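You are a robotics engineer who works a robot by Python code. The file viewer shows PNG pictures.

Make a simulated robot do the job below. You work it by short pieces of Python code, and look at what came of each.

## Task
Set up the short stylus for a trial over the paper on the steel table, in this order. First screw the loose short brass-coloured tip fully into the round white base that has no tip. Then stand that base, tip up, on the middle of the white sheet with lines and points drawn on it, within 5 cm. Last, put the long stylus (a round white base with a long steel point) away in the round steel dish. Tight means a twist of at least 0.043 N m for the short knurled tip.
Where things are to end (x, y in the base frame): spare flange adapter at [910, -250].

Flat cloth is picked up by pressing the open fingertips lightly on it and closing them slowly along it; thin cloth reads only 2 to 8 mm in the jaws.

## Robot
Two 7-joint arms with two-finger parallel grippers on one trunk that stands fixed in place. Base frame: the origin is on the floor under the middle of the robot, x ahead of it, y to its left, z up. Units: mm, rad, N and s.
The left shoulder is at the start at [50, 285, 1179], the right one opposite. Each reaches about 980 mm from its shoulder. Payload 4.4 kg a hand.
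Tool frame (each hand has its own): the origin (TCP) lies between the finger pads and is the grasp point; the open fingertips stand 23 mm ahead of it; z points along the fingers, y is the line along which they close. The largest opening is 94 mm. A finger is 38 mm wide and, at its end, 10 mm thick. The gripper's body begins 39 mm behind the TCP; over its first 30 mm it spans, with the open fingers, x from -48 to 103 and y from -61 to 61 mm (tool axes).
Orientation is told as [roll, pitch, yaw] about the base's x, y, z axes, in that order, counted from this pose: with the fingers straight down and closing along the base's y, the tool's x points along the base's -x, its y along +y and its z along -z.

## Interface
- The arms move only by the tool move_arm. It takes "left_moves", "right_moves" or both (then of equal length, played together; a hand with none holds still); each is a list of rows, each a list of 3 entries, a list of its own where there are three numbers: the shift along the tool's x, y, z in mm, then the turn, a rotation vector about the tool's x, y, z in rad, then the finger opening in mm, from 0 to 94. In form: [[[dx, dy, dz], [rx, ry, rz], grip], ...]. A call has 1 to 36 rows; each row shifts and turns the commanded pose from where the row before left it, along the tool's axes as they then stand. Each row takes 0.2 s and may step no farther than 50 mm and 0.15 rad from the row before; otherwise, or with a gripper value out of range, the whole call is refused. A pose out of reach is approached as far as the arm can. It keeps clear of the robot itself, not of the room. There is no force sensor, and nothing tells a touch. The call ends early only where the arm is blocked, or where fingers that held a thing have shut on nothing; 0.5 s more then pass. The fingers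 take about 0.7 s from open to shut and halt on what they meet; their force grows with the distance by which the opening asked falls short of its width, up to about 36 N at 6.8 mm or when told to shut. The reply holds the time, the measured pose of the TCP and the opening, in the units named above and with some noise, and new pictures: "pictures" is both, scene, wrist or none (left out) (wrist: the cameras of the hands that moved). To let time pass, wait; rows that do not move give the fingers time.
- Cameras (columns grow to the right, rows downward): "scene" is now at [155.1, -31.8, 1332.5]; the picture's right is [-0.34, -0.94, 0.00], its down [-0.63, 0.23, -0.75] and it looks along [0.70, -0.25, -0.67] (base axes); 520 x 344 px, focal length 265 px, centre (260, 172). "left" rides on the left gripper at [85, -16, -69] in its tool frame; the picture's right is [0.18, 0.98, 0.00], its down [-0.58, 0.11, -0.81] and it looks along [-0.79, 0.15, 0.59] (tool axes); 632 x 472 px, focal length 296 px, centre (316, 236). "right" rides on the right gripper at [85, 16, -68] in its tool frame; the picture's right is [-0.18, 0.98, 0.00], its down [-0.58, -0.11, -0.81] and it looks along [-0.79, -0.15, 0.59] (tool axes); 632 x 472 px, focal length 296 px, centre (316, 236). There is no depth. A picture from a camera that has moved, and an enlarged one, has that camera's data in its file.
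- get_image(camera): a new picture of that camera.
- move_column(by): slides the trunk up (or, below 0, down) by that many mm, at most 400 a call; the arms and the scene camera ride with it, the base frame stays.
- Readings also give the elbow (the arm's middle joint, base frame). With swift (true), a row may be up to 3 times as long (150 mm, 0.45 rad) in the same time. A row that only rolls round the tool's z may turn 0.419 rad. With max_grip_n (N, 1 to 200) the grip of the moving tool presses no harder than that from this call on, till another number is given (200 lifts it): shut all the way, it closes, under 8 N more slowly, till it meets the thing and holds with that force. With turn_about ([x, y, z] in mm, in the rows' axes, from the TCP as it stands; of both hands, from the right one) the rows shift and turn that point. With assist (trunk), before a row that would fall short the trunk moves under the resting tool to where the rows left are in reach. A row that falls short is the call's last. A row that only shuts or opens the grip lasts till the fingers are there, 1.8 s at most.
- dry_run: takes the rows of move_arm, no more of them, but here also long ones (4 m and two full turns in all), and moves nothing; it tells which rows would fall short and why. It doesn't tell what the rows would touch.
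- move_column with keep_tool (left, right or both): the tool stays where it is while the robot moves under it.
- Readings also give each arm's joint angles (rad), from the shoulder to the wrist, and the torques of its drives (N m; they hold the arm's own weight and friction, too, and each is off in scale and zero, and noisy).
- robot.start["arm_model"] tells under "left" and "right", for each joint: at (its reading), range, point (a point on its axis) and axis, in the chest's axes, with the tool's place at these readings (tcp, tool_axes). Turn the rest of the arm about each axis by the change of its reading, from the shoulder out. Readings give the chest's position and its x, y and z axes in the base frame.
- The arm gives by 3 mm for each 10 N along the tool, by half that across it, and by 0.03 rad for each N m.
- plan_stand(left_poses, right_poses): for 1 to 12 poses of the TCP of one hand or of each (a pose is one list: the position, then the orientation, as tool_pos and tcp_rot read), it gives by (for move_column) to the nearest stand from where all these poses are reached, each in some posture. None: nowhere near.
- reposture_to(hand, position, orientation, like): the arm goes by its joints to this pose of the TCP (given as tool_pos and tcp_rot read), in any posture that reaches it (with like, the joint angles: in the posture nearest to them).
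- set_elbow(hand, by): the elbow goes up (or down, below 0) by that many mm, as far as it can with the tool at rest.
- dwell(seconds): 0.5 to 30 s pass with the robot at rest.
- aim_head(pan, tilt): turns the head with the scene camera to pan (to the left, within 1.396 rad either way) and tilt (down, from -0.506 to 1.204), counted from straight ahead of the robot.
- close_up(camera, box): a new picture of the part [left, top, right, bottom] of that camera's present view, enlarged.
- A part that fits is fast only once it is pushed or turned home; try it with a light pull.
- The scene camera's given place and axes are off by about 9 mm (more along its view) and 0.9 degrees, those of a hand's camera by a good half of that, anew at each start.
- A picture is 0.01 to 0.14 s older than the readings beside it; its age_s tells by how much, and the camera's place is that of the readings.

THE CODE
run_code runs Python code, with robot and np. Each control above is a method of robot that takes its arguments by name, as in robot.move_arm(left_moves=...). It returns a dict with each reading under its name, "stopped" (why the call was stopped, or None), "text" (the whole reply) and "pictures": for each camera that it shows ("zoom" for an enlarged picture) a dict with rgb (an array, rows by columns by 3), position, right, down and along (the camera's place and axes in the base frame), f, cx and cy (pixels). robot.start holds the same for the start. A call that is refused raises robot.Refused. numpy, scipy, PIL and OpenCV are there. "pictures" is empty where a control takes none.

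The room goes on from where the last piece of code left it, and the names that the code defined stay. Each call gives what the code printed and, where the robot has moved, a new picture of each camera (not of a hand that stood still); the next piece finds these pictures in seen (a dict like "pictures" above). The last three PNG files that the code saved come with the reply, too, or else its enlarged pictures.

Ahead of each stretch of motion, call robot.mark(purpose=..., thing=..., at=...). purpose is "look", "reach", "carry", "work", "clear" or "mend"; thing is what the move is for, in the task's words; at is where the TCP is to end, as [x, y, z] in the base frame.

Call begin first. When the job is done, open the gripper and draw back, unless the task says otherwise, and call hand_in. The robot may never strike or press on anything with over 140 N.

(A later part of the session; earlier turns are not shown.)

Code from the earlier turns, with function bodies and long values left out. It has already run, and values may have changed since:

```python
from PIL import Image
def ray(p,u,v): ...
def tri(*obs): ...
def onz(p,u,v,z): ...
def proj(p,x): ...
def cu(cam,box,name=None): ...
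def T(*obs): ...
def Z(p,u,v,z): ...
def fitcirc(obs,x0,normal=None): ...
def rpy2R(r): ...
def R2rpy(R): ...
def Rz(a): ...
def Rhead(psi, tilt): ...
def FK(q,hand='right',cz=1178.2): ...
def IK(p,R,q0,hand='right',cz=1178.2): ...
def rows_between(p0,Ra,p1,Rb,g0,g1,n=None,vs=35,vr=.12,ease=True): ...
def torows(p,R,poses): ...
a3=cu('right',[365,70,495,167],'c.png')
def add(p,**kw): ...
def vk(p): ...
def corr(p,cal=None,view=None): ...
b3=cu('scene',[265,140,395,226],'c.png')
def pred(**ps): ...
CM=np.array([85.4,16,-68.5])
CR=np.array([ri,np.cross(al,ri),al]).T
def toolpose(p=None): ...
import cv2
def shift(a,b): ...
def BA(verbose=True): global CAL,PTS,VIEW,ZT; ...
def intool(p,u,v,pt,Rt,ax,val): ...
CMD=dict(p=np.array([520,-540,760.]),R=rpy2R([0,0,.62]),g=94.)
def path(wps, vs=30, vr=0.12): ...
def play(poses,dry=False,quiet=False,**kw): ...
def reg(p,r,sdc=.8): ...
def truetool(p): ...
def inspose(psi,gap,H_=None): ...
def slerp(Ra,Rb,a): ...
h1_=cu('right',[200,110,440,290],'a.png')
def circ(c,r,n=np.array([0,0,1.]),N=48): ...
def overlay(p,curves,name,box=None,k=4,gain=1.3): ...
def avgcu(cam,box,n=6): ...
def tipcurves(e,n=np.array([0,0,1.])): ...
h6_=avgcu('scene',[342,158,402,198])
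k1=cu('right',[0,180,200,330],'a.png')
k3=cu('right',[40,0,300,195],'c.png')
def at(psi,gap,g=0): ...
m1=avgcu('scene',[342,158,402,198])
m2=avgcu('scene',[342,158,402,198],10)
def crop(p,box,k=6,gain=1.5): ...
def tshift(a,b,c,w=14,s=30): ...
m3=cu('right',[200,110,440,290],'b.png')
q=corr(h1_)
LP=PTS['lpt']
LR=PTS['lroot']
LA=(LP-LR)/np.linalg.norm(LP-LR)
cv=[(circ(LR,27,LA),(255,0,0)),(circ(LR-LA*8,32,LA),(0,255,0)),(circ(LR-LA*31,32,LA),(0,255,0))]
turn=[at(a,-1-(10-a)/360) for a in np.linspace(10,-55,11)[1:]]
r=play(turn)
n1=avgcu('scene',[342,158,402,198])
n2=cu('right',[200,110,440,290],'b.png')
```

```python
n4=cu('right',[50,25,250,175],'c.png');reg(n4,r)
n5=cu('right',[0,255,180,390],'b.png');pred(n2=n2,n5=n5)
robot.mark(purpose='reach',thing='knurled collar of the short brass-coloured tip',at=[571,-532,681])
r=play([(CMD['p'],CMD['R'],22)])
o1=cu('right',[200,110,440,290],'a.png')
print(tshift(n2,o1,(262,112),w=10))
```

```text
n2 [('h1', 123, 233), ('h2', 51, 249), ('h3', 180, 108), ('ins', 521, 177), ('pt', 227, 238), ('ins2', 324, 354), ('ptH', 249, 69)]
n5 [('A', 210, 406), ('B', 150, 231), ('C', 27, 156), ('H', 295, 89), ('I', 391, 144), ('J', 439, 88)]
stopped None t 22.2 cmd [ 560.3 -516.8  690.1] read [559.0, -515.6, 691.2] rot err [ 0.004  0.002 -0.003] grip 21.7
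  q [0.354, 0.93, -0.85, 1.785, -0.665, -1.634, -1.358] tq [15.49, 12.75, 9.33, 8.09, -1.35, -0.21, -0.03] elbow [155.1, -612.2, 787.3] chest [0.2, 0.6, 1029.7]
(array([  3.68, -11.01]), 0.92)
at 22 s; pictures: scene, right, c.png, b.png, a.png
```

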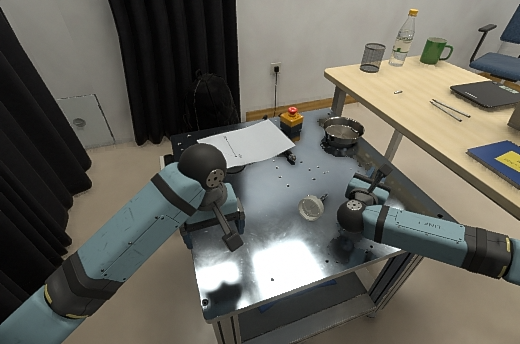

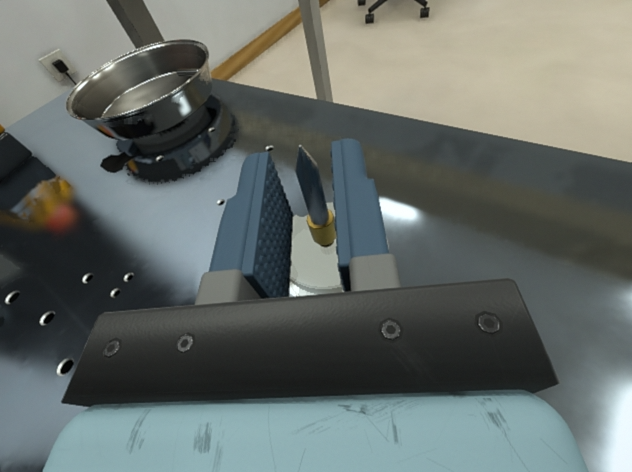

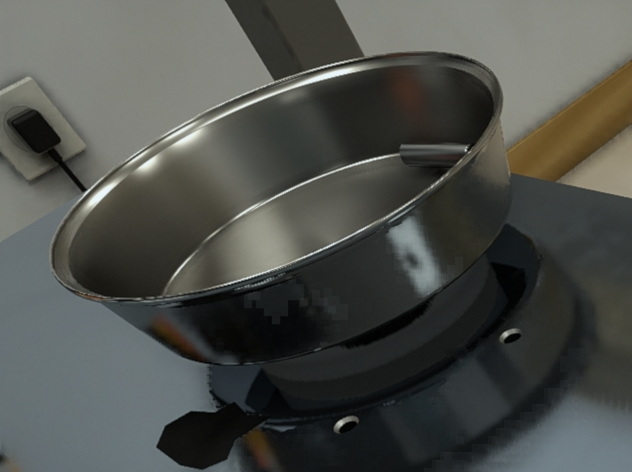

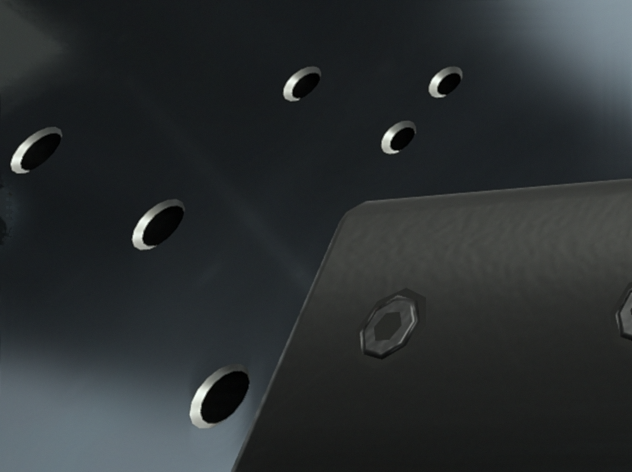

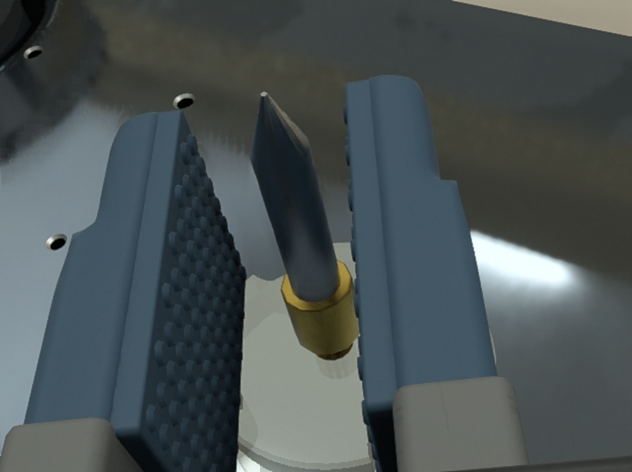

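```python
add(n5,A=(219.5,397),B=(158.5,224),C=(36.5,150),H=(302,83),I=(398.5,137),J=(445.5,81.5));add(n2,h2=(54,247),ptN=(260,106))
BA(False)
pt_,Rt=truetool(n2);AX=pt_+Rt@[-20,-.2,19.05];print(AX,pt_-CMD['p'])
AX=np.array([AX[0],AX[1],0])
ps=path([(AX+[0,0,697]-10*np.array([np.cos(-.6),np.sin(-.6),0]),Rhead(-35,50),36),(AX+[0,0,688],Rhead(-5,8),36),(AX+[0,0,682],Rhead(0,0),30,6)],vr=.14)
play(ps,dry=True)
q=np.array(r['right_joint angles'])
for p,R,g in ps:
    q,e=IK(p,R,q,cz=1029);print(p.round(),'point in tool',(R.T@(AX+[0,0,712]-p)).round(1),'lowest',round(min((p+R@[x,y,23])[2] for x in(-19,19) for y in (-28,28)),1),q.round(2))
r=play(ps)
o2=cu('right',[200,100,440,280],'a.png');reg(o2,r)
o3=avgcu('scene',[342,158,402,198]);Image.fromarray(o3['rgb']).save('b.png')
o4=cu('right',[380,170,620,350],'c.png');pred(o2=o2,o4=o4)
```

```text
{'scene': array([ -0.321, -10.471,  10.837,   0.   ,   0.004,  -0.009]), 'right': array([ 1.334, -0.966,  0.805, -0.006,  0.008,  0.006]), 'left': array([-3.68 , -2.587, -2.468, -0.003, -0.002, -0.005])} 619.5882550404679 sd right [0.303 0.265 0.573 0.001 0.001 0.001] zt 0.4128524578961006 ins [ 558.128 -592.498  650.465] [0.45  0.315 0.544] cost 86.52231794880908 302
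[ 570.621 -532.463  670.981] [-0.674 -0.044  0.857]
14 every row is in reach
[ 560. -519.  692.] point in tool [21.6  0.7 14.6] lowest 670.2 [ 0.33  0.97 -0.81  1.84 -0.55 -1.55 -1.4 ]
[ 561. -521.  694.] point in tool [21.1  0.8 10.7] lowest 669.4 [ 0.32  1.01 -0.77  1.88 -0.41 -1.48 -1.45]
[ 561. -523.  695.] point in tool [20.4  0.7  7.2] lowest 668.7 [ 0.32  1.05 -0.75  1.91 -0.26 -1.41 -1.5 ]
[ 561. -524.  696.] point in tool [19.6  0.5  3.9] lowest 668.1 [ 0.33  1.09 -0.73  1.93 -0.1  -1.34 -1.55]
[ 562. -526.  697.] point in tool [18.8  0.2  0.8] lowest 667.8 [ 0.34  1.13 -0.72  1.94  0.06 -1.27 -1.61]
[ 562. -527.  697.] point in tool [17.9 -0.1 -2.2] lowest 667.6 [ 0.36  1.17 -0.71  1.93  0.23 -1.2  -1.69]
[ 563. -528.  697.] point in tool [16.7  0.5 -5.2] lowest 666.3 [ 0.4   1.2  -0.73  1.91  0.39 -1.17 -1.82]
[ 565. -529.  696.] point in tool [15.   1.  -8.6] lowest 665.1 [ 0.44  1.21 -0.75  1.89  0.56 -1.15 -1.97]
[ 566. -530.  695.] point in tool [ 12.8   1.3 -12.1] lowest 664.1 [ 0.49  1.22 -0.76  1.85  0.71 -1.15 -2.12]
[ 568. -531.  694.] point in tool [ 10.3   1.3 -15.5] lowest 663.4 [ 0.54  1.21 -0.79  1.81  0.86 -1.18 -2.28]
[ 569. -532.  692.] point in tool [  7.7   1.  -18.7] lowest 662.9 [ 0.59  1.2  -0.81  1.76  0.99 -1.23 -2.42]
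[ 570. -532.  690.] point in tool [  5.1   0.5 -21.7] lowest 662.6 [ 0.64  1.18 -0.84  1.7   1.11 -1.29 -2.56]
[ 571. -532.  687.] point in tool [  2.8   0.  -24.7] lowest 662.2 [ 0.7   1.16 -0.88  1.64  1.2  -1.36 -2.68]
[ 571. -532.  682.] point in tool [ -0.  -0. -30.] lowest 659.0 [ 0.76  1.13 -0.93  1.58  1.25 -1.46 -2.78]
stopped None t 25.4 cmd [ 570.6 -532.5  682. ] read [569.4, -532.1, 682.2] rot err [ 0.     0.003 -0.001] grip 29.7
  q [0.682, 1.094, -0.815, 1.58, 1.21, -1.506, -2.793] tq [18.96, 12.46, 11.13, 5.21, -0.05, 0.12, 0.0] elbow [191.9, -653.8, 876.6] chest [0.1, 0.4, 1029.8]
o2 [('ins2', 289, 167)]
o4 [('k2', 303, 201)]
at 25 s; pictures: scene, right, a.png, b.png, c.png
```

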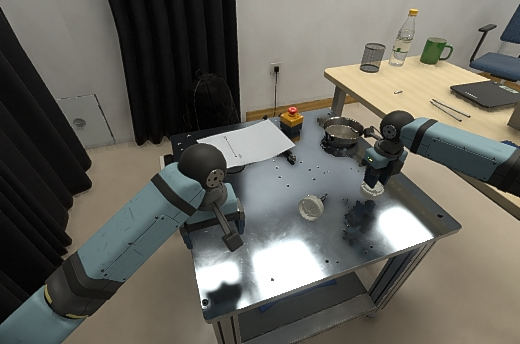

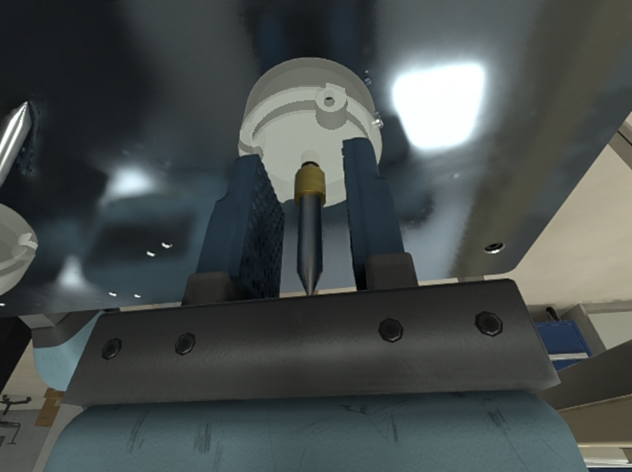

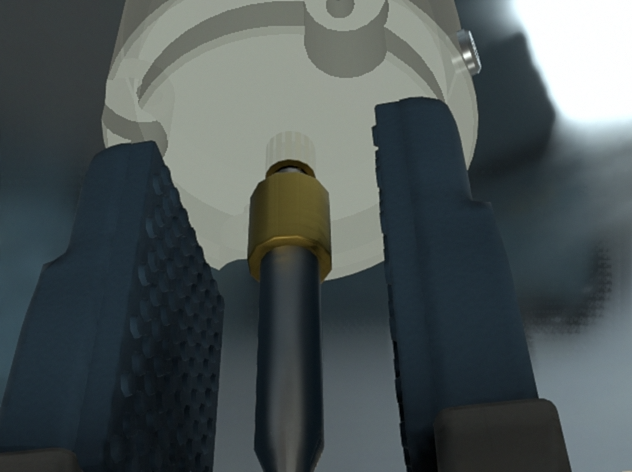

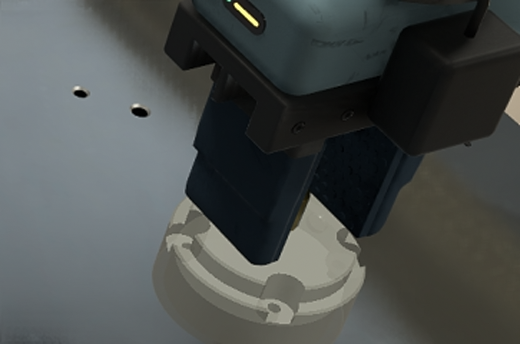

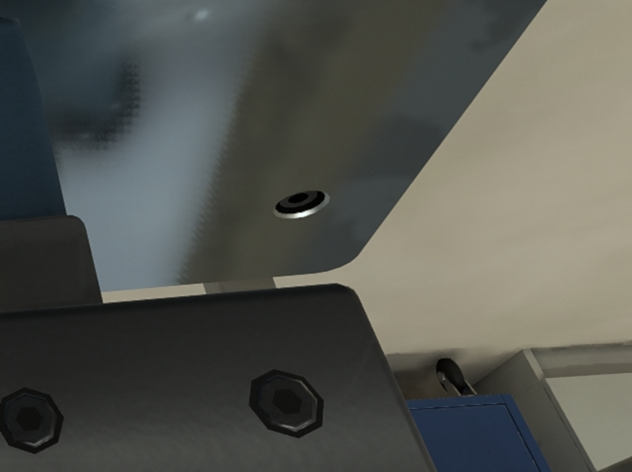

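```python
add(o4,k2=(301,204))
o5=cu('right',[0,90,240,270],'c.png');pred(o5=o5)
def tooled(p):
    # picture with its camera expressed in the tool frame
    q=dict(p);q.update(position=CM.copy(),right=CR[:,0].copy(),down=CR[:,1].copy(),along=CR[:,2].copy());return q
for z in (31,31.5,32): print(Z(tooled(o2),289.5,174,z))
print('base shift in scene since hover',tshift(h6_,o3,(182,243)),tshift(h6_,o3,(283,305)),tshift(h6_,o3,(141,108)))
dz=np.array([0,0,-1.])
def basecurves(c): return [(circ(c,4.3,N=24),(0,200,255)),(circ(c+[0,0,31],31.3,N=90),(255,0,255)),(circ(c+[0,0,9],31.3,N=90),(255,0,255))]
overlay(tooled(o2),tipcurves(np.array([0,0,30.9]),dz)+basecurves(np.array([0,0,31.5])),'a.png',[90,0,500,400],2,1.5)
```

```text
o5 [('h4', 436, 403), ('h5', 396, 425), ('lpt', 66, 26)]
[ 1.6  0.3 31. ]
[ 1.2  0.2 31.5]
[ 0.8  0.1 32. ]
base shift in scene since hover (array([-1.7 , -2.48]), 0.89) (array([-7.85,  1.97]), 0.92) (array([-0.88,  1.42]), 0.97)
at 25 s; pictures: c.png, a.png
```

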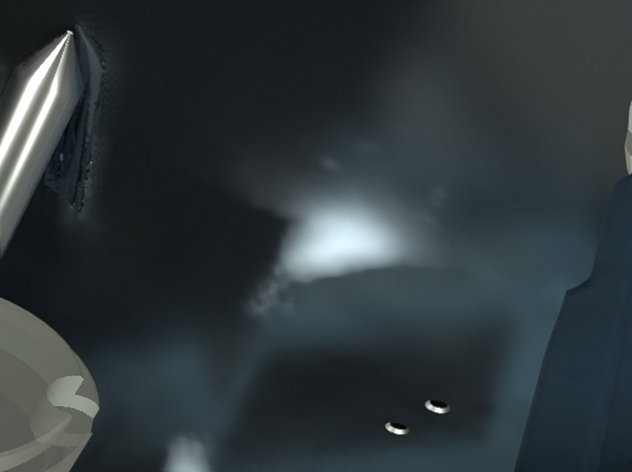

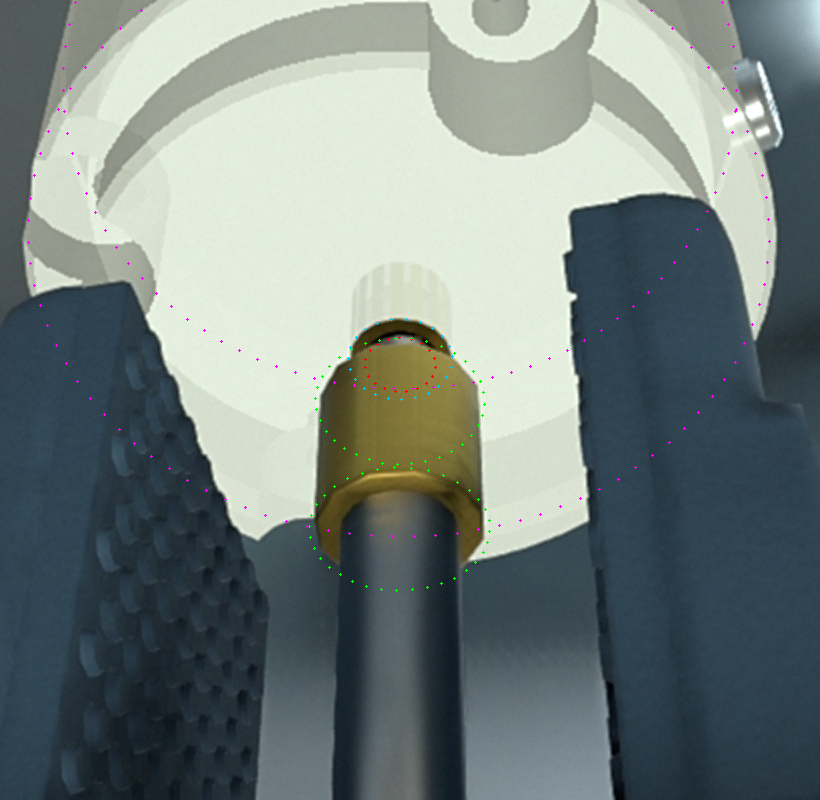

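```python
add(o5,h4=(437,406),h5=(397,428),lpt=(69,33))
def roll(a,g,n=None):
    n=n or int(np.ceil(abs(a)/.41))
    return [(CMD['p'].copy(),CMD['R']@Rz(a*i/n),g) for i in range(1,n+1)]
robot.mark(purpose='work',thing='short brass-coloured tip',at=[570.6,-532.5,679.5])
P=lambda z:AX+[0,0,z]
r=play([(P(682),CMD['R'],0),(P(680.7),CMD['R'],0),(P(679.4),CMD['R'],0)],max_grip_n=20)
r=play(roll(5.7,0))
s1=cu('right',[200,40,440,220],'a.png')
s2=avgcu('scene',[342,158,402,198]);Image.fromarray(s2['rgb']).save('b.png')
```

```text
stopped None t 27.2 cmd [ 570.6 -532.5  679.4] read [569.4, -531.8, 682.1] rot err [ 0.002  0.003 -0.001] grip 11.7
  q [0.681, 1.094, -0.815, 1.578, 1.21, -1.506, -2.793] tq [16.09, 11.81, 8.66, 3.51, -0.29, 0.3, -0.09] elbow [192.2, -653.2, 876.1] chest [-0.1, 0.8, 1029.8]
stopped None t 30.4 cmd [ 570.6 -532.5  679.4] read [569.3, -532.8, 681.7] rot err [-0.002 -0.    -0.001] grip 11.7
  q [0.372, 0.71, -0.117, 1.58, 0.74, -1.871, 2.658] tq [16.86, 11.73, 6.39, 8.25, 0.17, -0.1, -0.11] elbow [182.7, -557.6, 740.2] chest [-0.1, 0.8, 1030.0]
at 30 s; pictures: scene, right, a.png, b.png
```

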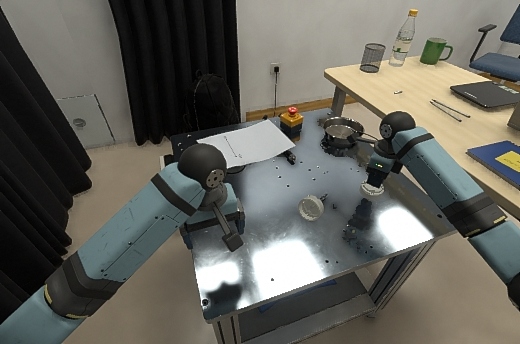

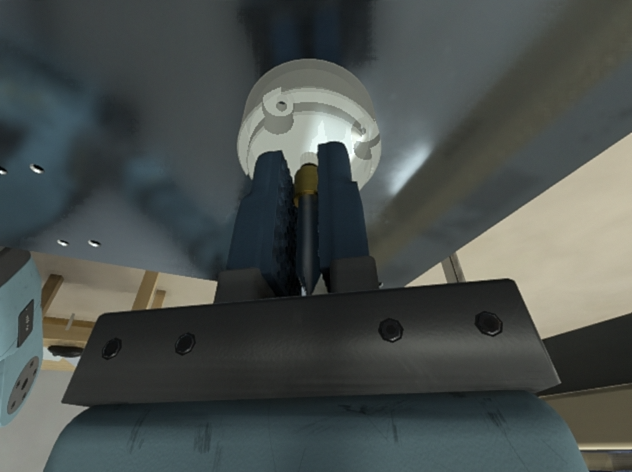

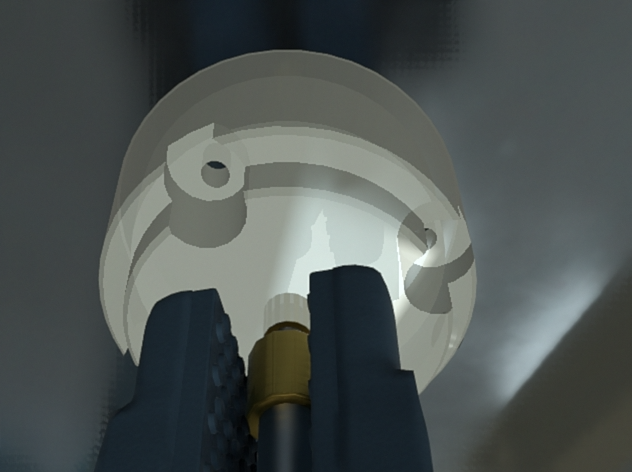

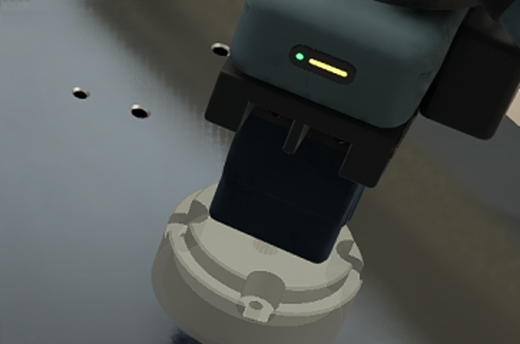

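```python
r=play([(P(681),CMD['R'],26),(P(681),CMD['R'],26)],quiet=True)
r=play(roll(-5.7,26))
s3=cu('right',[200,100,440,280],'b.png');reg(s3,r)
s4=avgcu('right',[260,130,365,209])
overlay(tooled(s4),[],'a.png',k=1,gain=1.7)
def rel(a,b):
    i,_=tshift(a,b,(290,142),w=14);c,_=tshift(a,b,(290,243),w=22);print('insert',i,'collar top',c)
rel(o2,s3)
q=corr(tooled(o2));print(proj(q,[4,0,37])-proj(q,[4,0,36]),proj(q,[6,0,13])-proj(q,[6,0,12]),proj(q,[5,0,36])-proj(q,[4,0,36]),proj(q,[7,0,12])-proj(q,[6,0,12]))
```

```text
stopped None t 34.5 cmd [ 570.6 -532.5  681. ] read [571.2, -532.4, 681.3] rot err [-0.004 -0.001  0.004] grip 25.7
  q [0.691, 1.1, -0.834, 1.581, 1.21, -1.494, -2.789] tq [18.79, 13.47, 11.38, 4.78, 0.13, 0.11, -0.02] elbow [191.2, -653.0, 881.2] chest [0.3, 0.5, 1030.1]
insert [3.31 3.63] collar top [-1.04  0.26]
[ 0.034 -3.926] [ 0.059 -4.976] [-1.233 -4.855] [-1.434 -4.843]
at 34 s; pictures: scene, right, b.png, a.png
```

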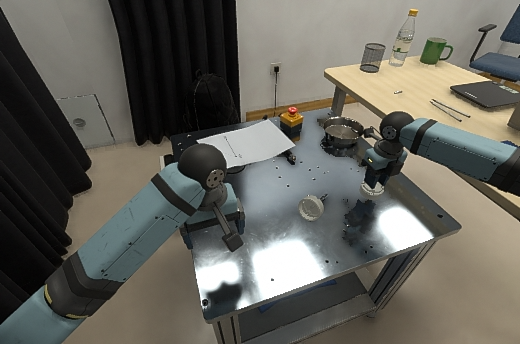

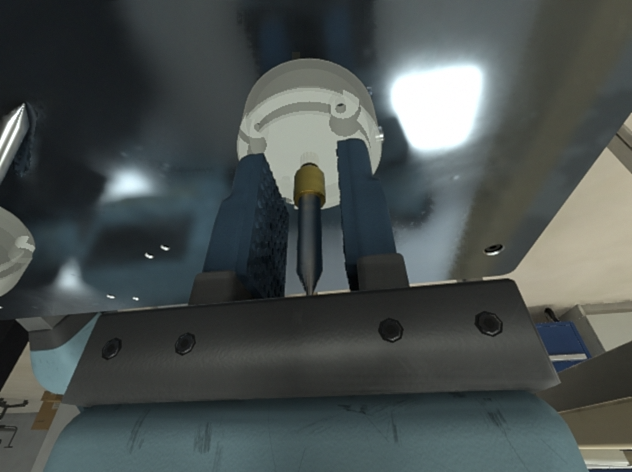

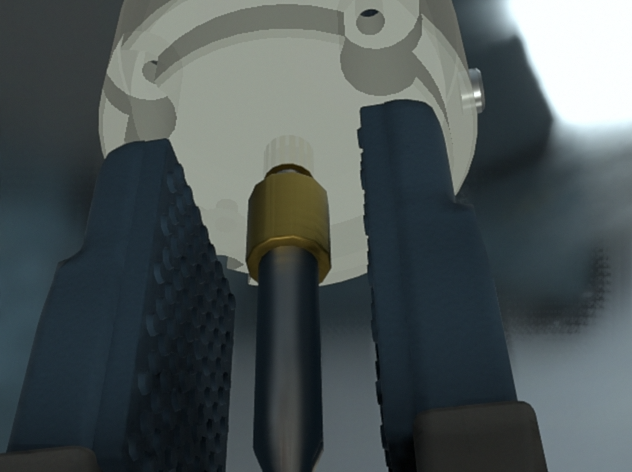

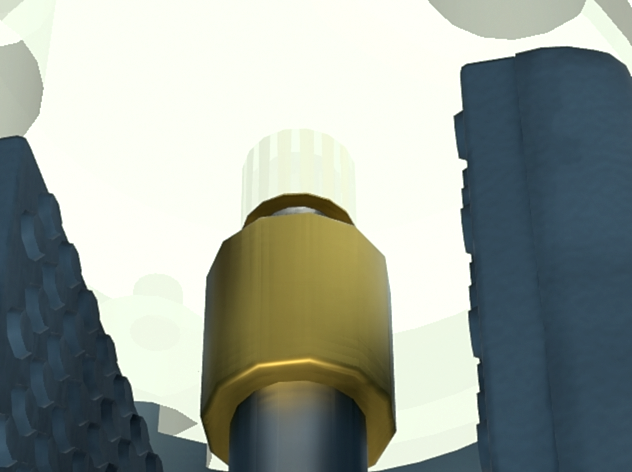

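```python
def stroke(press=2.9,a=5.72,**kw):
    z=CMD['p'][2];R=CMD['R'];n=int(np.ceil(a/.41))
    ps=[(P(z),R,0),(P(z-press),R,0)]+[(P(z-press),R@Rz(a*i/n),0) for i in range(1,n+1)]
    r=play(ps,**kw);return z-a/2/np.pi,r
def back(z,a=5.72):
    R=CMD['R'];n=int(np.ceil(a/.41))
    return play([(P(z),R,26),(P(z),R,26)]+[(P(z),R@Rz(-a*i/n),26) for i in range(1,n+1)])
def look():
    a=cu('right',[200,40,440,220],'a.png');b=avgcu('scene',[342,158,402,198],3);Image.fromarray(b['rgb']).save('b.png');return a,b
robot.mark(purpose='work',thing='short brass-coloured tip',at=[570.6,-532.5,678])
zn,r=stroke();L2=look()
```

```text
stopped None t 39.0 cmd [ 570.6 -532.5  678.1] read [571.3, -532.5, 679.6] rot err [ 0.002 -0.001 -0.001] grip 11.8
  q [0.374, 0.714, -0.124, 1.576, 0.749, -1.868, 2.681] tq [17.15, 12.39, 6.06, 8.77, 0.02, 0.0, -0.13] elbow [184.7, -560.1, 742.7] chest [0.0, 0.7, 1029.8]
at 39 s; pictures: scene, right, a.png, b.png
```

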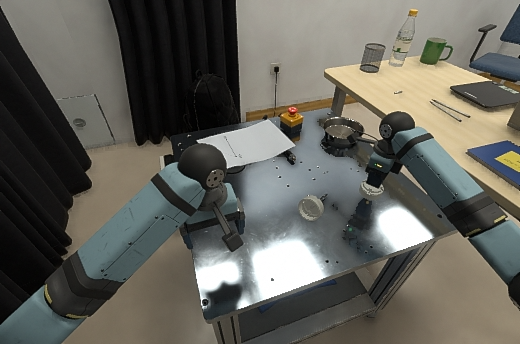

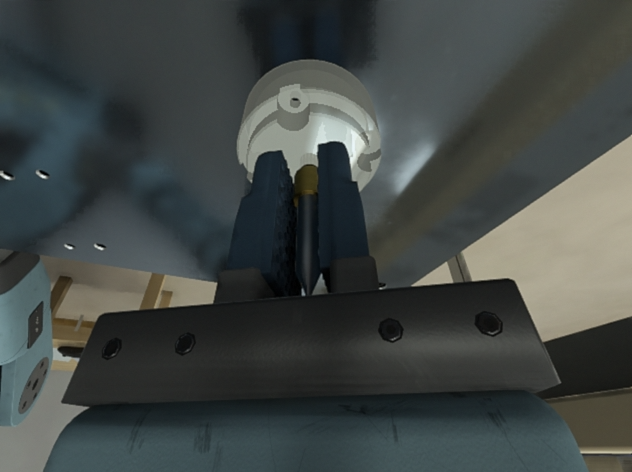

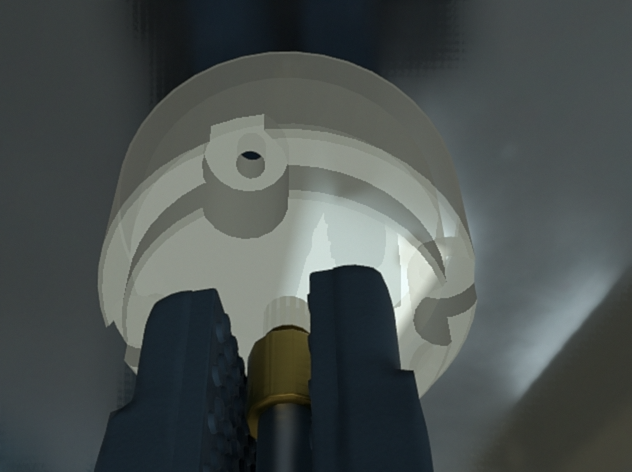

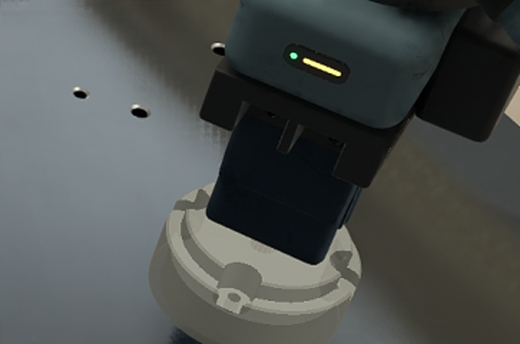

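```python
r=back(zn);s5=cu('right',[200,100,440,280],'c.png');rel(s3,s5)
zn,r=stroke();L3=look()
```

```text
stopped None t 42.7 cmd [ 570.6 -532.5  680.1] read [570.8, -532.2, 679.5] rot err [-0.003 -0.003  0.003] grip 25.8
  q [0.695, 1.101, -0.841, 1.583, 1.21, -1.491, -2.789] tq [19.03, 13.52, 11.54, 4.76, 0.14, -0.02, -0.01] elbow [190.9, -653.0, 879.4] chest [0.3, 0.5, 1029.3]
insert [-4.66  2.23] collar top [-2.42 -1.31]
stopped None t 47.2 cmd [ 570.6 -532.5  677.2] read [570.1, -533.0, 680.0] rot err [ 0.001 -0.    -0.001] grip 11.7
  q [0.372, 0.726, -0.136, 1.578, 0.763, -1.857, 2.691] tq [16.35, 12.32, 7.11, 8.77, -0.08, -0.14, -0.08] elbow [185.8, -563.4, 741.6] chest [0.0, 0.8, 1029.9]
at 47 s; pictures: scene, c.png, a.png, b.png
```

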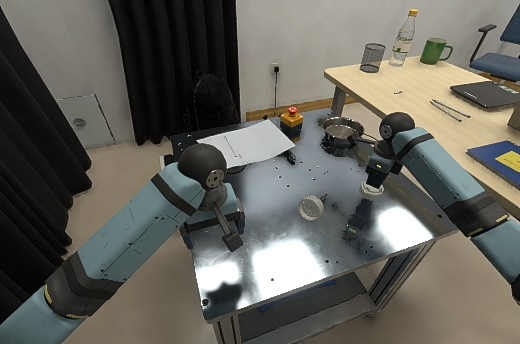

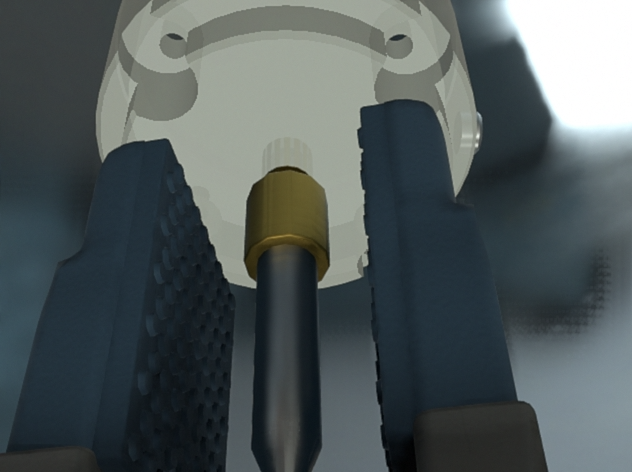

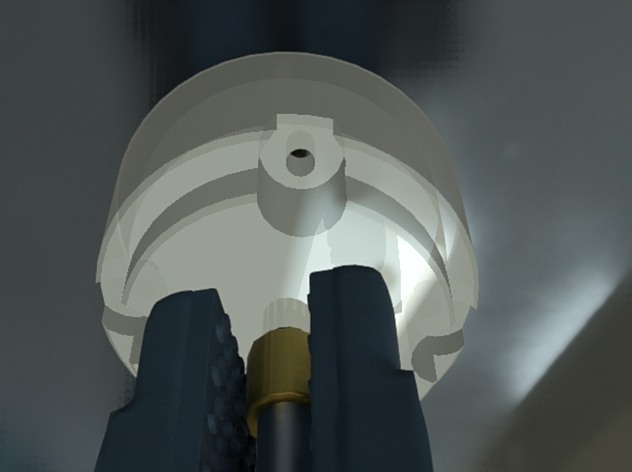

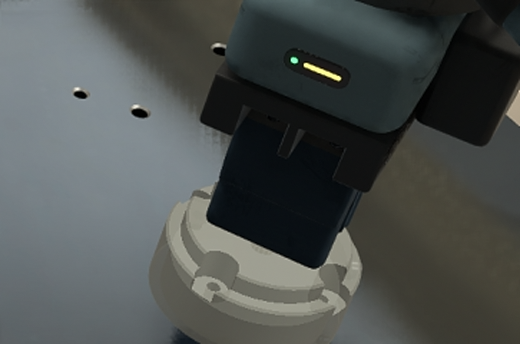

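```python
r=back(zn);s6=cu('right',[200,100,440,280],'c.png');rel(s5,s6)
zn,r=stroke();L4=look()
```

```text
stopped None t 50.9 cmd [ 570.6 -532.5  679.2] read [570.1, -533.0, 679.9] rot err [0.001 0.001 0.007] grip 25.7
  q [0.695, 1.101, -0.845, 1.58, 1.215, -1.487, -2.793] tq [18.69, 13.19, 10.98, 4.56, 0.13, 0.09, -0.02] elbow [190.0, -653.8, 882.0] chest [0.3, 0.5, 1029.4]
insert [-3.16  4.41] collar top [-1.04  1.42]
stopped None t 55.4 cmd [ 570.6 -532.5  676.3] read [571.1, -533.2, 678.5] rot err [-0.001 -0.001  0.002] grip 11.7
  q [0.374, 0.737, -0.148, 1.578, 0.773, -1.847, 2.695] tq [16.63, 12.44, 5.95, 8.83, 0.25, 0.15, -0.07] elbow [183.8, -567.1, 742.8] chest [-0.1, 0.7, 1029.4]
at 55 s; pictures: scene, c.png, a.png, b.png
```

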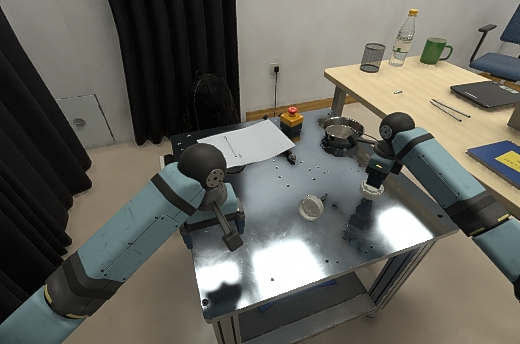

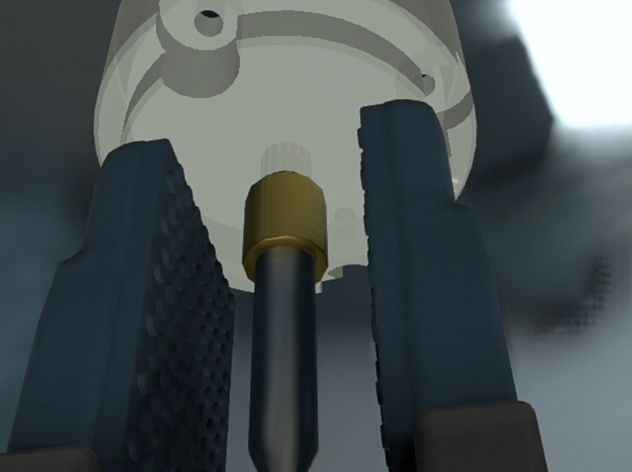

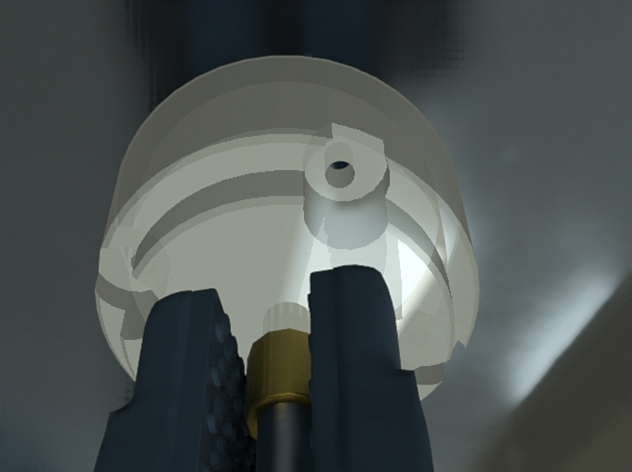

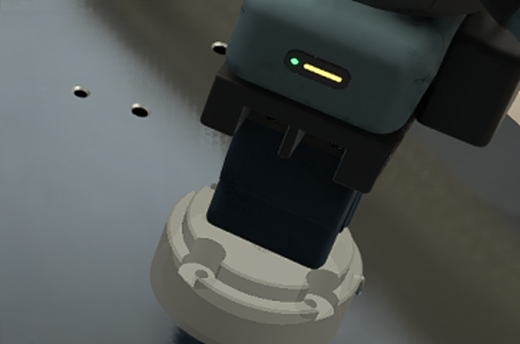

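```python
r=back(zn);s7=cu('right',[200,100,440,280],'c.png');rel(s6,s7)
zn,r=stroke(press=3.2);L5=look()
```

```text
stopped None t 59.1 cmd [ 570.6 -532.5  678.3] read [571.5, -533.2, 678.9] rot err [-0.001 -0.     0.006] grip 25.8
  q [0.7, 1.101, -0.85, 1.578, 1.215, -1.487, -2.793] tq [18.38, 13.37, 11.12, 4.73, 0.1, 0.07, -0.07] elbow [196.1, -654.3, 883.1] chest [0.3, 0.5, 1029.5]
insert [-3.16  3.94] collar top [0.82 0.11]
stopped None t 63.7 cmd [ 570.6 -532.5  675.1] read [570.9, -532.1, 678.2] rot err [ 0.001 -0.002 -0.003] grip 11.7
  q [0.374, 0.738, -0.152, 1.576, 0.778, -1.843, 2.702] tq [16.95, 11.73, 6.93, 8.63, -0.06, 0.31, -0.09] elbow [181.4, -564.7, 745.2] chest [-0.1, 0.8, 1029.5]
at 64 s; pictures: scene, c.png, a.png, b.png
```

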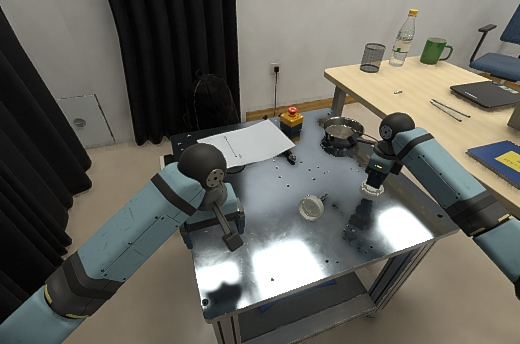

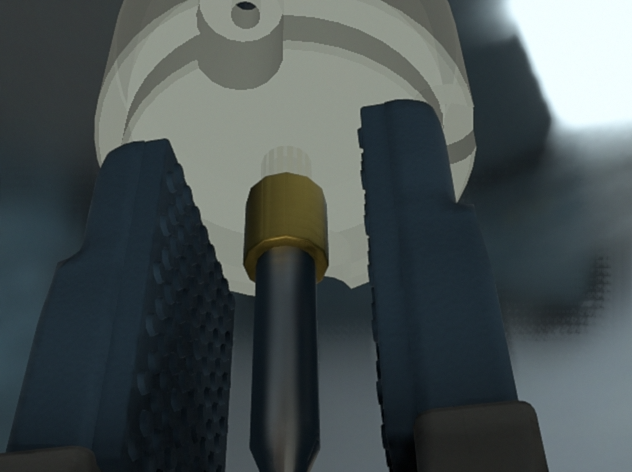

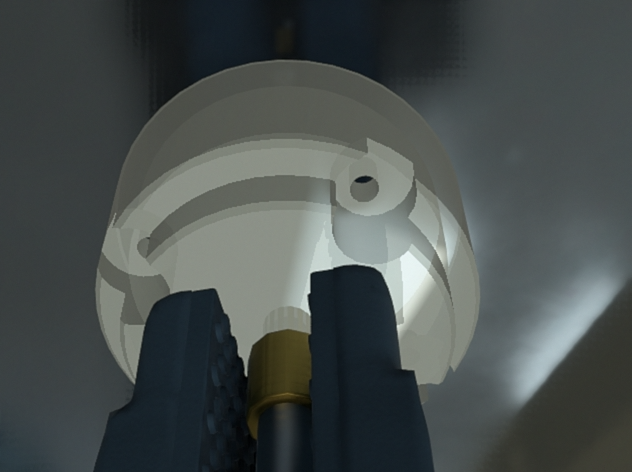

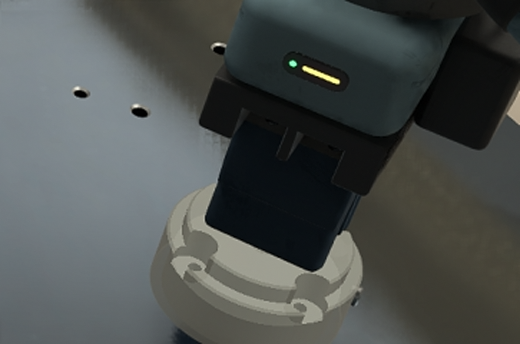

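```python
r=back(zn);s8=cu('right',[200,100,440,280],'c.png');rel(s7,s8)
zn,r=stroke(press=4.2);L6=look()
```

```text
stopped None t 67.2 cmd [ 570.6 -532.5  677.4] read [570.6, -532.3, 677.9] rot err [-0.005  0.002  0.   ] grip 25.6
  q [0.698, 1.101, -0.852, 1.578, 1.211, -1.485, -2.786] tq [19.89, 12.81, 11.11, 4.86, -0.17, -0.17, -0.03] elbow [190.3, -653.1, 878.9] chest [0.3, 0.5, 1030.0]
insert [1.68 4.29] collar top [-1.76  1.  ]
stopped None t 71.8 cmd [ 570.6 -532.5  673.2] read [570.2, -532.0, 676.4] rot err [-0.005 -0.002  0.001] grip 11.9
  q [0.374, 0.744, -0.161, 1.574, 0.78, -1.834, 2.702] tq [15.32, 12.06, 5.76, 7.54, -0.24, 0.25, 0.0] elbow [182.1, -568.3, 746.8] chest [-1.7, -0.1, 1030.0]
at 72 s; pictures: scene, c.png, a.png, b.png
```

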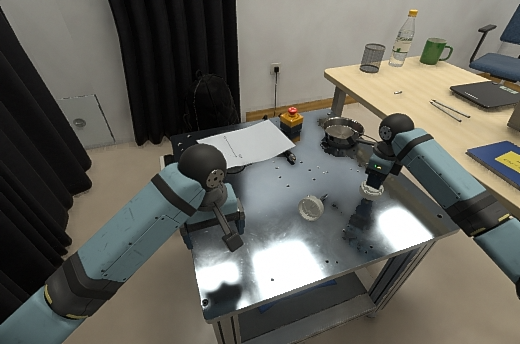

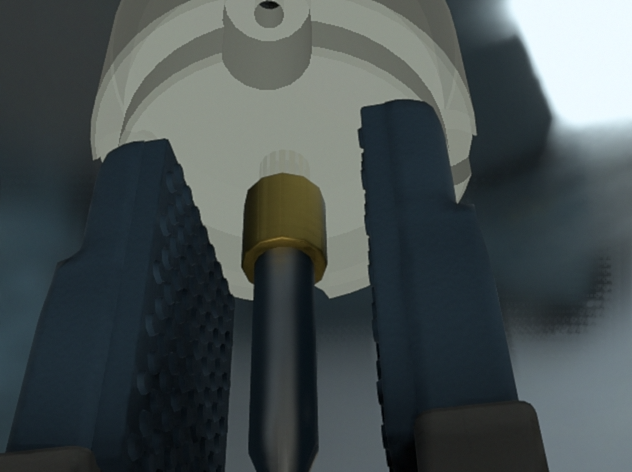

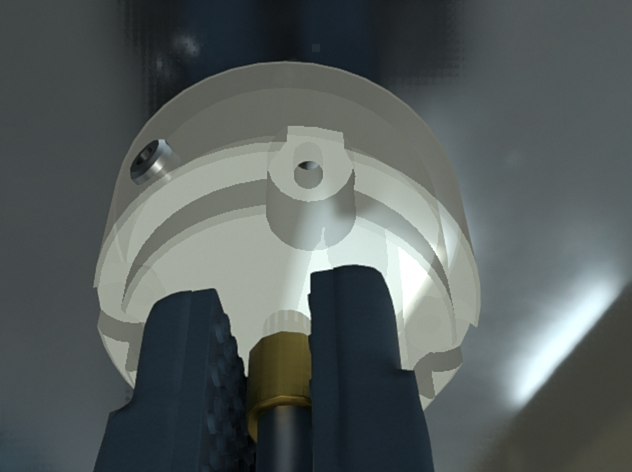

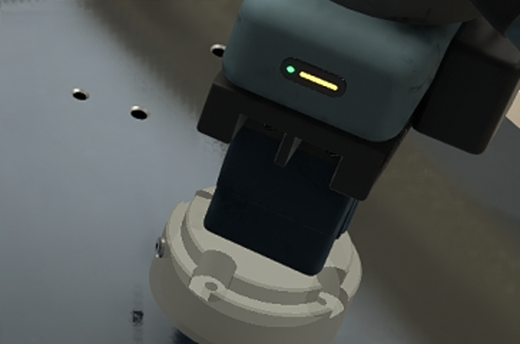

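```python
def tq(n=6):
    v=np.array([robot.dwell(seconds=.5)['right_joint torques'] for i in range(n)]);print(v[:,6],v.mean(0));return v
v1=tq(6)
u1=avgcu('right',[250,85,380,182]);overlay(u1,[],'a.png',k=1,gain=1.3)
```

```text
[-0.05 -0.02 -0.06 -0.08 -0.01 -0.04] [15.115 11.985  5.855  7.305  0.01   0.205 -0.043]
at 75 s; pictures: scene, a.png
```

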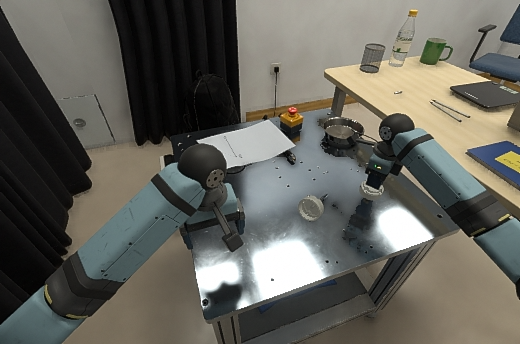

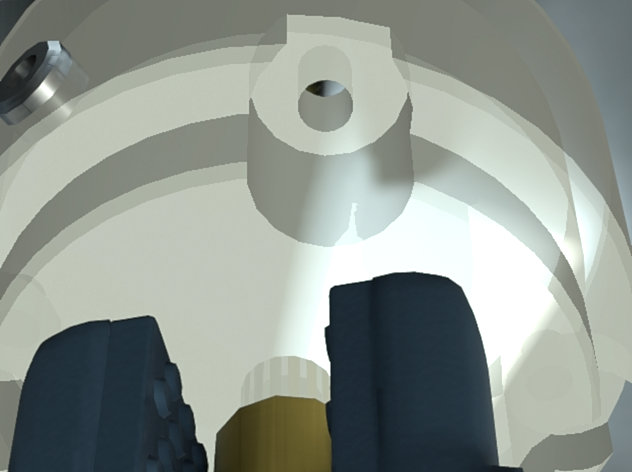

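```python
R=CMD['R']
play([(P(671.2),R,0)]+[(P(671.2),R@Rz(.1*i),0) for i in range(1,9)],dry=True)
def notch_angle(p,u,v,z):
    x=Z(tooled(p),u,v,z);return x,np.degrees(np.arctan2(x[1],x[0]))
print(notch_angle(u1,326,105,677-650.6+9))
```

```text
9 right hand would fall short: row 8, 9 (row 8: joint 6, 7 at its end (1 is at the shoulder); short by 2.0 mm and 0.052 rad; another posture of the arm reaches the last pose; with assist the robot looks for a place from which the rows are in reach)
(array([25.3,  7.7, 35.4]), np.float64(16.927513064147043))
at 75 s; pictures: scene
```

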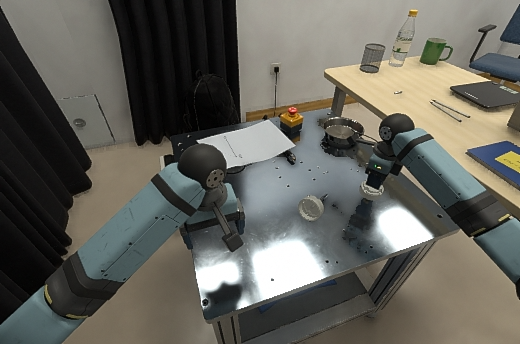

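```python
robot.mark(purpose='work',thing='short brass-coloured tip',at=[570.6,-532.5,677])
r=play([(P(671.2),R,0)]+[(P(671.2),R@Rz(.125*i),0) for i in range(1,5)])
u2=avgcu('right',[250,85,380,182]);overlay(u2,[],'a.png',k=1,gain=1.3)
u3=avgcu('scene',[342,158,402,198],3);Image.fromarray(u3['rgb']).save('b.png')
v2=tq(4)
print(tshift(u1,u2,(326,105),w=40,s=60))
```

```text
stopped None t 76.3 cmd [ 570.6 -532.5  671.2] read [570.8, -531.6, 674.9] rot err [ 0.001 -0.005  0.006] grip 11.9
  q [0.361, 0.527, 0.075, 1.574, 0.503, -1.969, 3.005] tq [15.53, 9.71, 3.68, 8.19, -0.04, -0.37, -0.05] elbow [193.3, -496.4, 698.5] chest [-0.8, 0.4, 1029.4]
[-0.07 -0.03 -0.06 -0.07] [16.02  10.082  3.395  8.325  0.07   0.145 -0.058]
(array([-25.  ,  55.99]), 0.44)
at 78 s; pictures: scene, right, a.png, b.png
```

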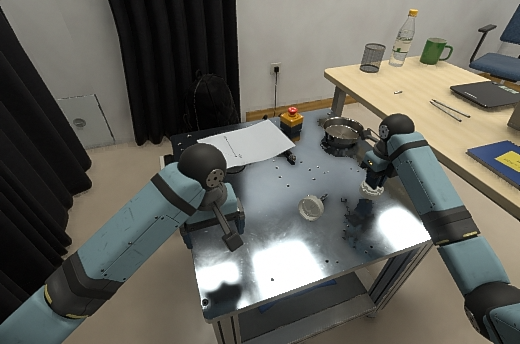

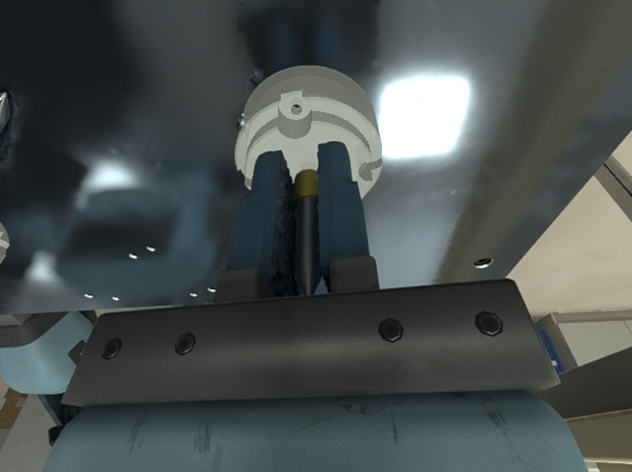

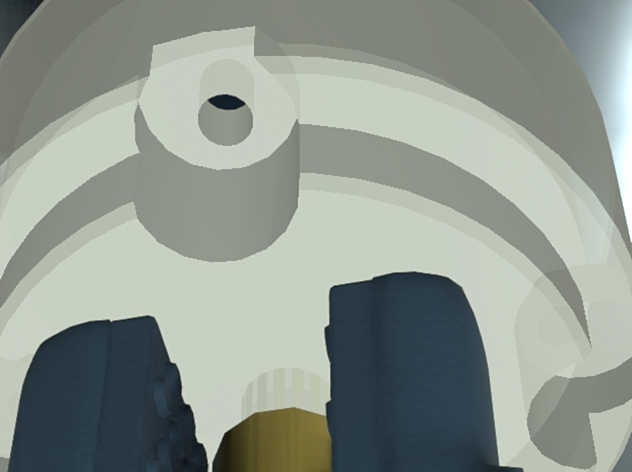

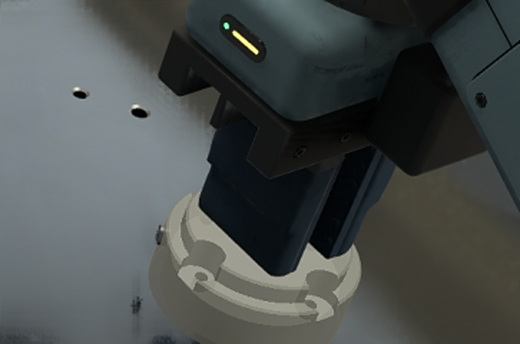

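```python
for p,zt,nu,vs in ((u1,26.4,(326,105),[(243,407),(278,396),(320,401)]),(u2,25.0,(226,120),[(253,413),(294,408)])):
    print('notch',notch_angle(p,*nu,zt+9),'facets',[notch_angle(p,*v,zt) for v in vs])
Image.fromarray(np.hstack([crop(u1,[200,340,350,472],4,1.3),crop(u2,[200,340,350,472],4,1.3)])).save('a.png')
u4=avgcu('right',[255,150,360,229]);reg(u4,r,0)
overlay(tooled(u4),tipcurves(np.array([0,0,25+4.9]),dz)+basecurves(np.array([0,0,25.])),'b.png',k=1,gain=1.5)
PM=np.mean([PTS[n] for n in ('pc','pnl','pfr','pfl')],0);print('paper middle',PM)
q0=np.array(r['right_joint angles'])
for tilt in (45,55,65):
  for nm,Rg in (('cam up',Rhead(0,tilt)),('cam down',Rhead(0,tilt)@Rz(np.pi))):
    qq=q0.copy();qq[6]=-1.5 if nm=='cam up' else 1.5
    qq[:6]=[.5,1,-.7,1.7,.5,-1.2]
    qa,e=IK(P(695),Rg,qq,cz=1029);qb,e2=IK(np.array([915,-253,695.]),Rg,qa,cz=1029);print(tilt,nm,qa.round(2),qb.round(2),round(e2,1),FK(qb,cz=1029)[2][3].round())
```

```text
notch (array([25.3,  7.7, 35.4]), np.float64(16.927513064147043)) facets [(array([ 5.2, -3.2, 26.4]), np.float64(-31.6075022462489)), (array([ 5.8, -0. , 26.4]), np.float64(-0.0)), (array([ 4.6,  3.3, 26.4]), np.float64(35.65532809790031))]
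notch (array([26.4,  0.2, 34. ]), np.float64(0.4340506321394096)) facets [(array([ 5.6, -2.2, 25. ]), np.float64(-21.447736327105353)), (array([ 5.5,  1.3, 25. ]), np.float64(13.298570330494282))]
paper middle [ 915.866 -253.261  630.973]
45 cam up [ 0.48  1.35 -0.89  1.86  0.66 -0.62 -2.28] [ 1.13  0.27 -1.09  0.72  0.65 -0.75 -2.59] 0.0 [ 424. -380.  861.]
45 cam down [ 0.44  1.34 -0.84  1.86  0.66 -0.63  0.84] [ 1.11  0.26 -1.03  0.72  0.61 -0.77  0.53] 0.0 [ 422. -376.  855.]
55 cam up [ 0.4   1.36 -0.87  1.87  0.27 -0.5  -1.95] [ 1.08  0.31 -1.1   0.8   0.43 -0.62 -2.39] 0.0 [ 412. -395.  846.]
55 cam down [ 0.36  1.35 -0.82  1.87  0.29 -0.5   1.17] [ 1.06  0.3  -1.03  0.8   0.41 -0.63  0.71] 0.0 [ 410. -391.  838.]
65 cam up [ 0.2   1.32 -0.7   1.86 -0.18 -0.45 -1.6 ] [ 1.02  0.32 -1.06  0.84  0.11 -0.5  -2.15] 0.0 [ 401. -399.  826.]
65 cam down [ 0.14  1.3  -0.62  1.86 -0.14 -0.44  1.48] [ 0.99  0.3  -0.98  0.84  0.1  -0.51  0.92] 0.0 [ 397. -393.  816.]
at 78 s; pictures: a.png, b.png
```

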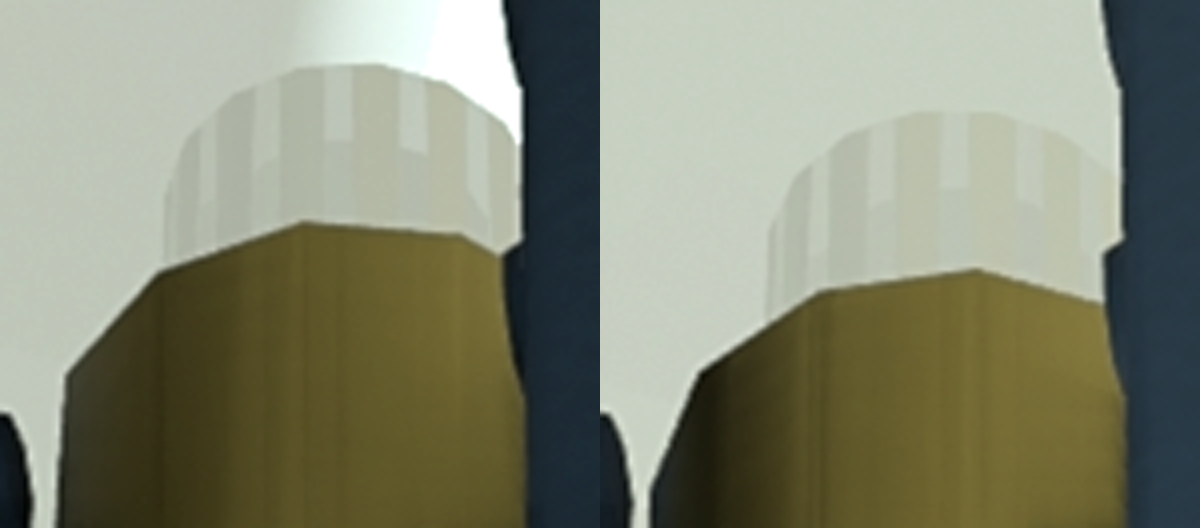

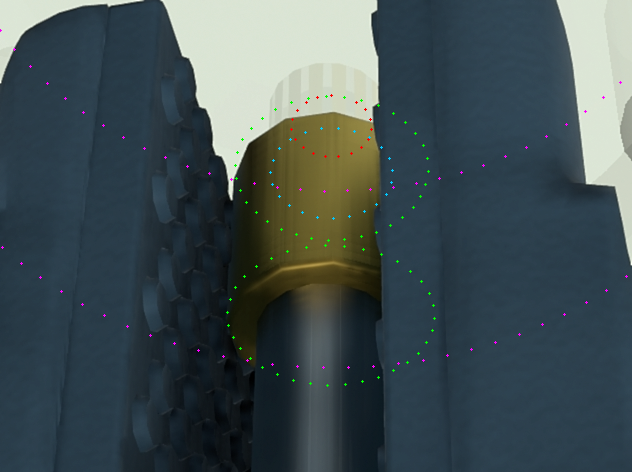

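```python
Rg=Rhead(-5,50);hv=np.array([np.cos(np.radians(-5)),np.sin(np.radians(-5)),0]);pg=P(698)-4*hv
robot.mark(purpose='reach',thing='round white base with the short tip',at=pg.tolist())
R=CMD['R']
r=play([(P(675.3),R,0),(P(675.3),R,28),(P(680),R,28)]+[(P(680),R@Rz(-5.74*i/14),28) for i in range(1,15)])
u5=avgcu('right',[235,110,395,230],3);overlay(u5,[],'c.png',k=1,gain=1.2)
print('axis in tool',Z(tooled(u5),*proj(corr(tooled(u5)),[0,0,29.4]),29.4))
ps=path([(P(695)-2*hv,slerp(CMD['R'],Rg,.5),28),(pg,Rg,28)],vr=.14)
r=play(ps)
w3=cu('right',[200,120,440,300],'a.png');reg(w3,r)
w4=avgcu('scene',[342,158,402,198],3);Image.fromarray(w4['rgb']).save('b.png')
```

```text
stopped None t 82.4 cmd [ 570.6 -532.5  680. ] read [570.0, -532.0, 680.1] rot err [-0.002  0.001  0.003] grip 27.8
  q [0.654, 1.082, -0.778, 1.581, 1.185, -1.52, -2.318] tq [19.02, 14.08, 11.43, 5.64, 0.07, 0.0, -0.04] elbow [188.5, -650.4, 873.3] chest [0.7, -0.2, 1029.1]
axis in tool [-0.1  0.  29.4]
stopped None t 84.1 cmd [ 566.6 -532.1  698. ] read [566.4, -532.2, 698.5] rot err [-0.003 -0.     0.001] grip 27.8
  q [0.304, 1.319, -0.712, 1.897, 0.426, -0.658, -2.075] tq [13.11, 16.73, 11.5, 4.37, -0.5, 0.52, -0.1] elbow [98.7, -688.7, 923.2] chest [0.7, -0.2, 1029.1]
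at 84 s; pictures: scene, right, c.png, a.png, b.png
```

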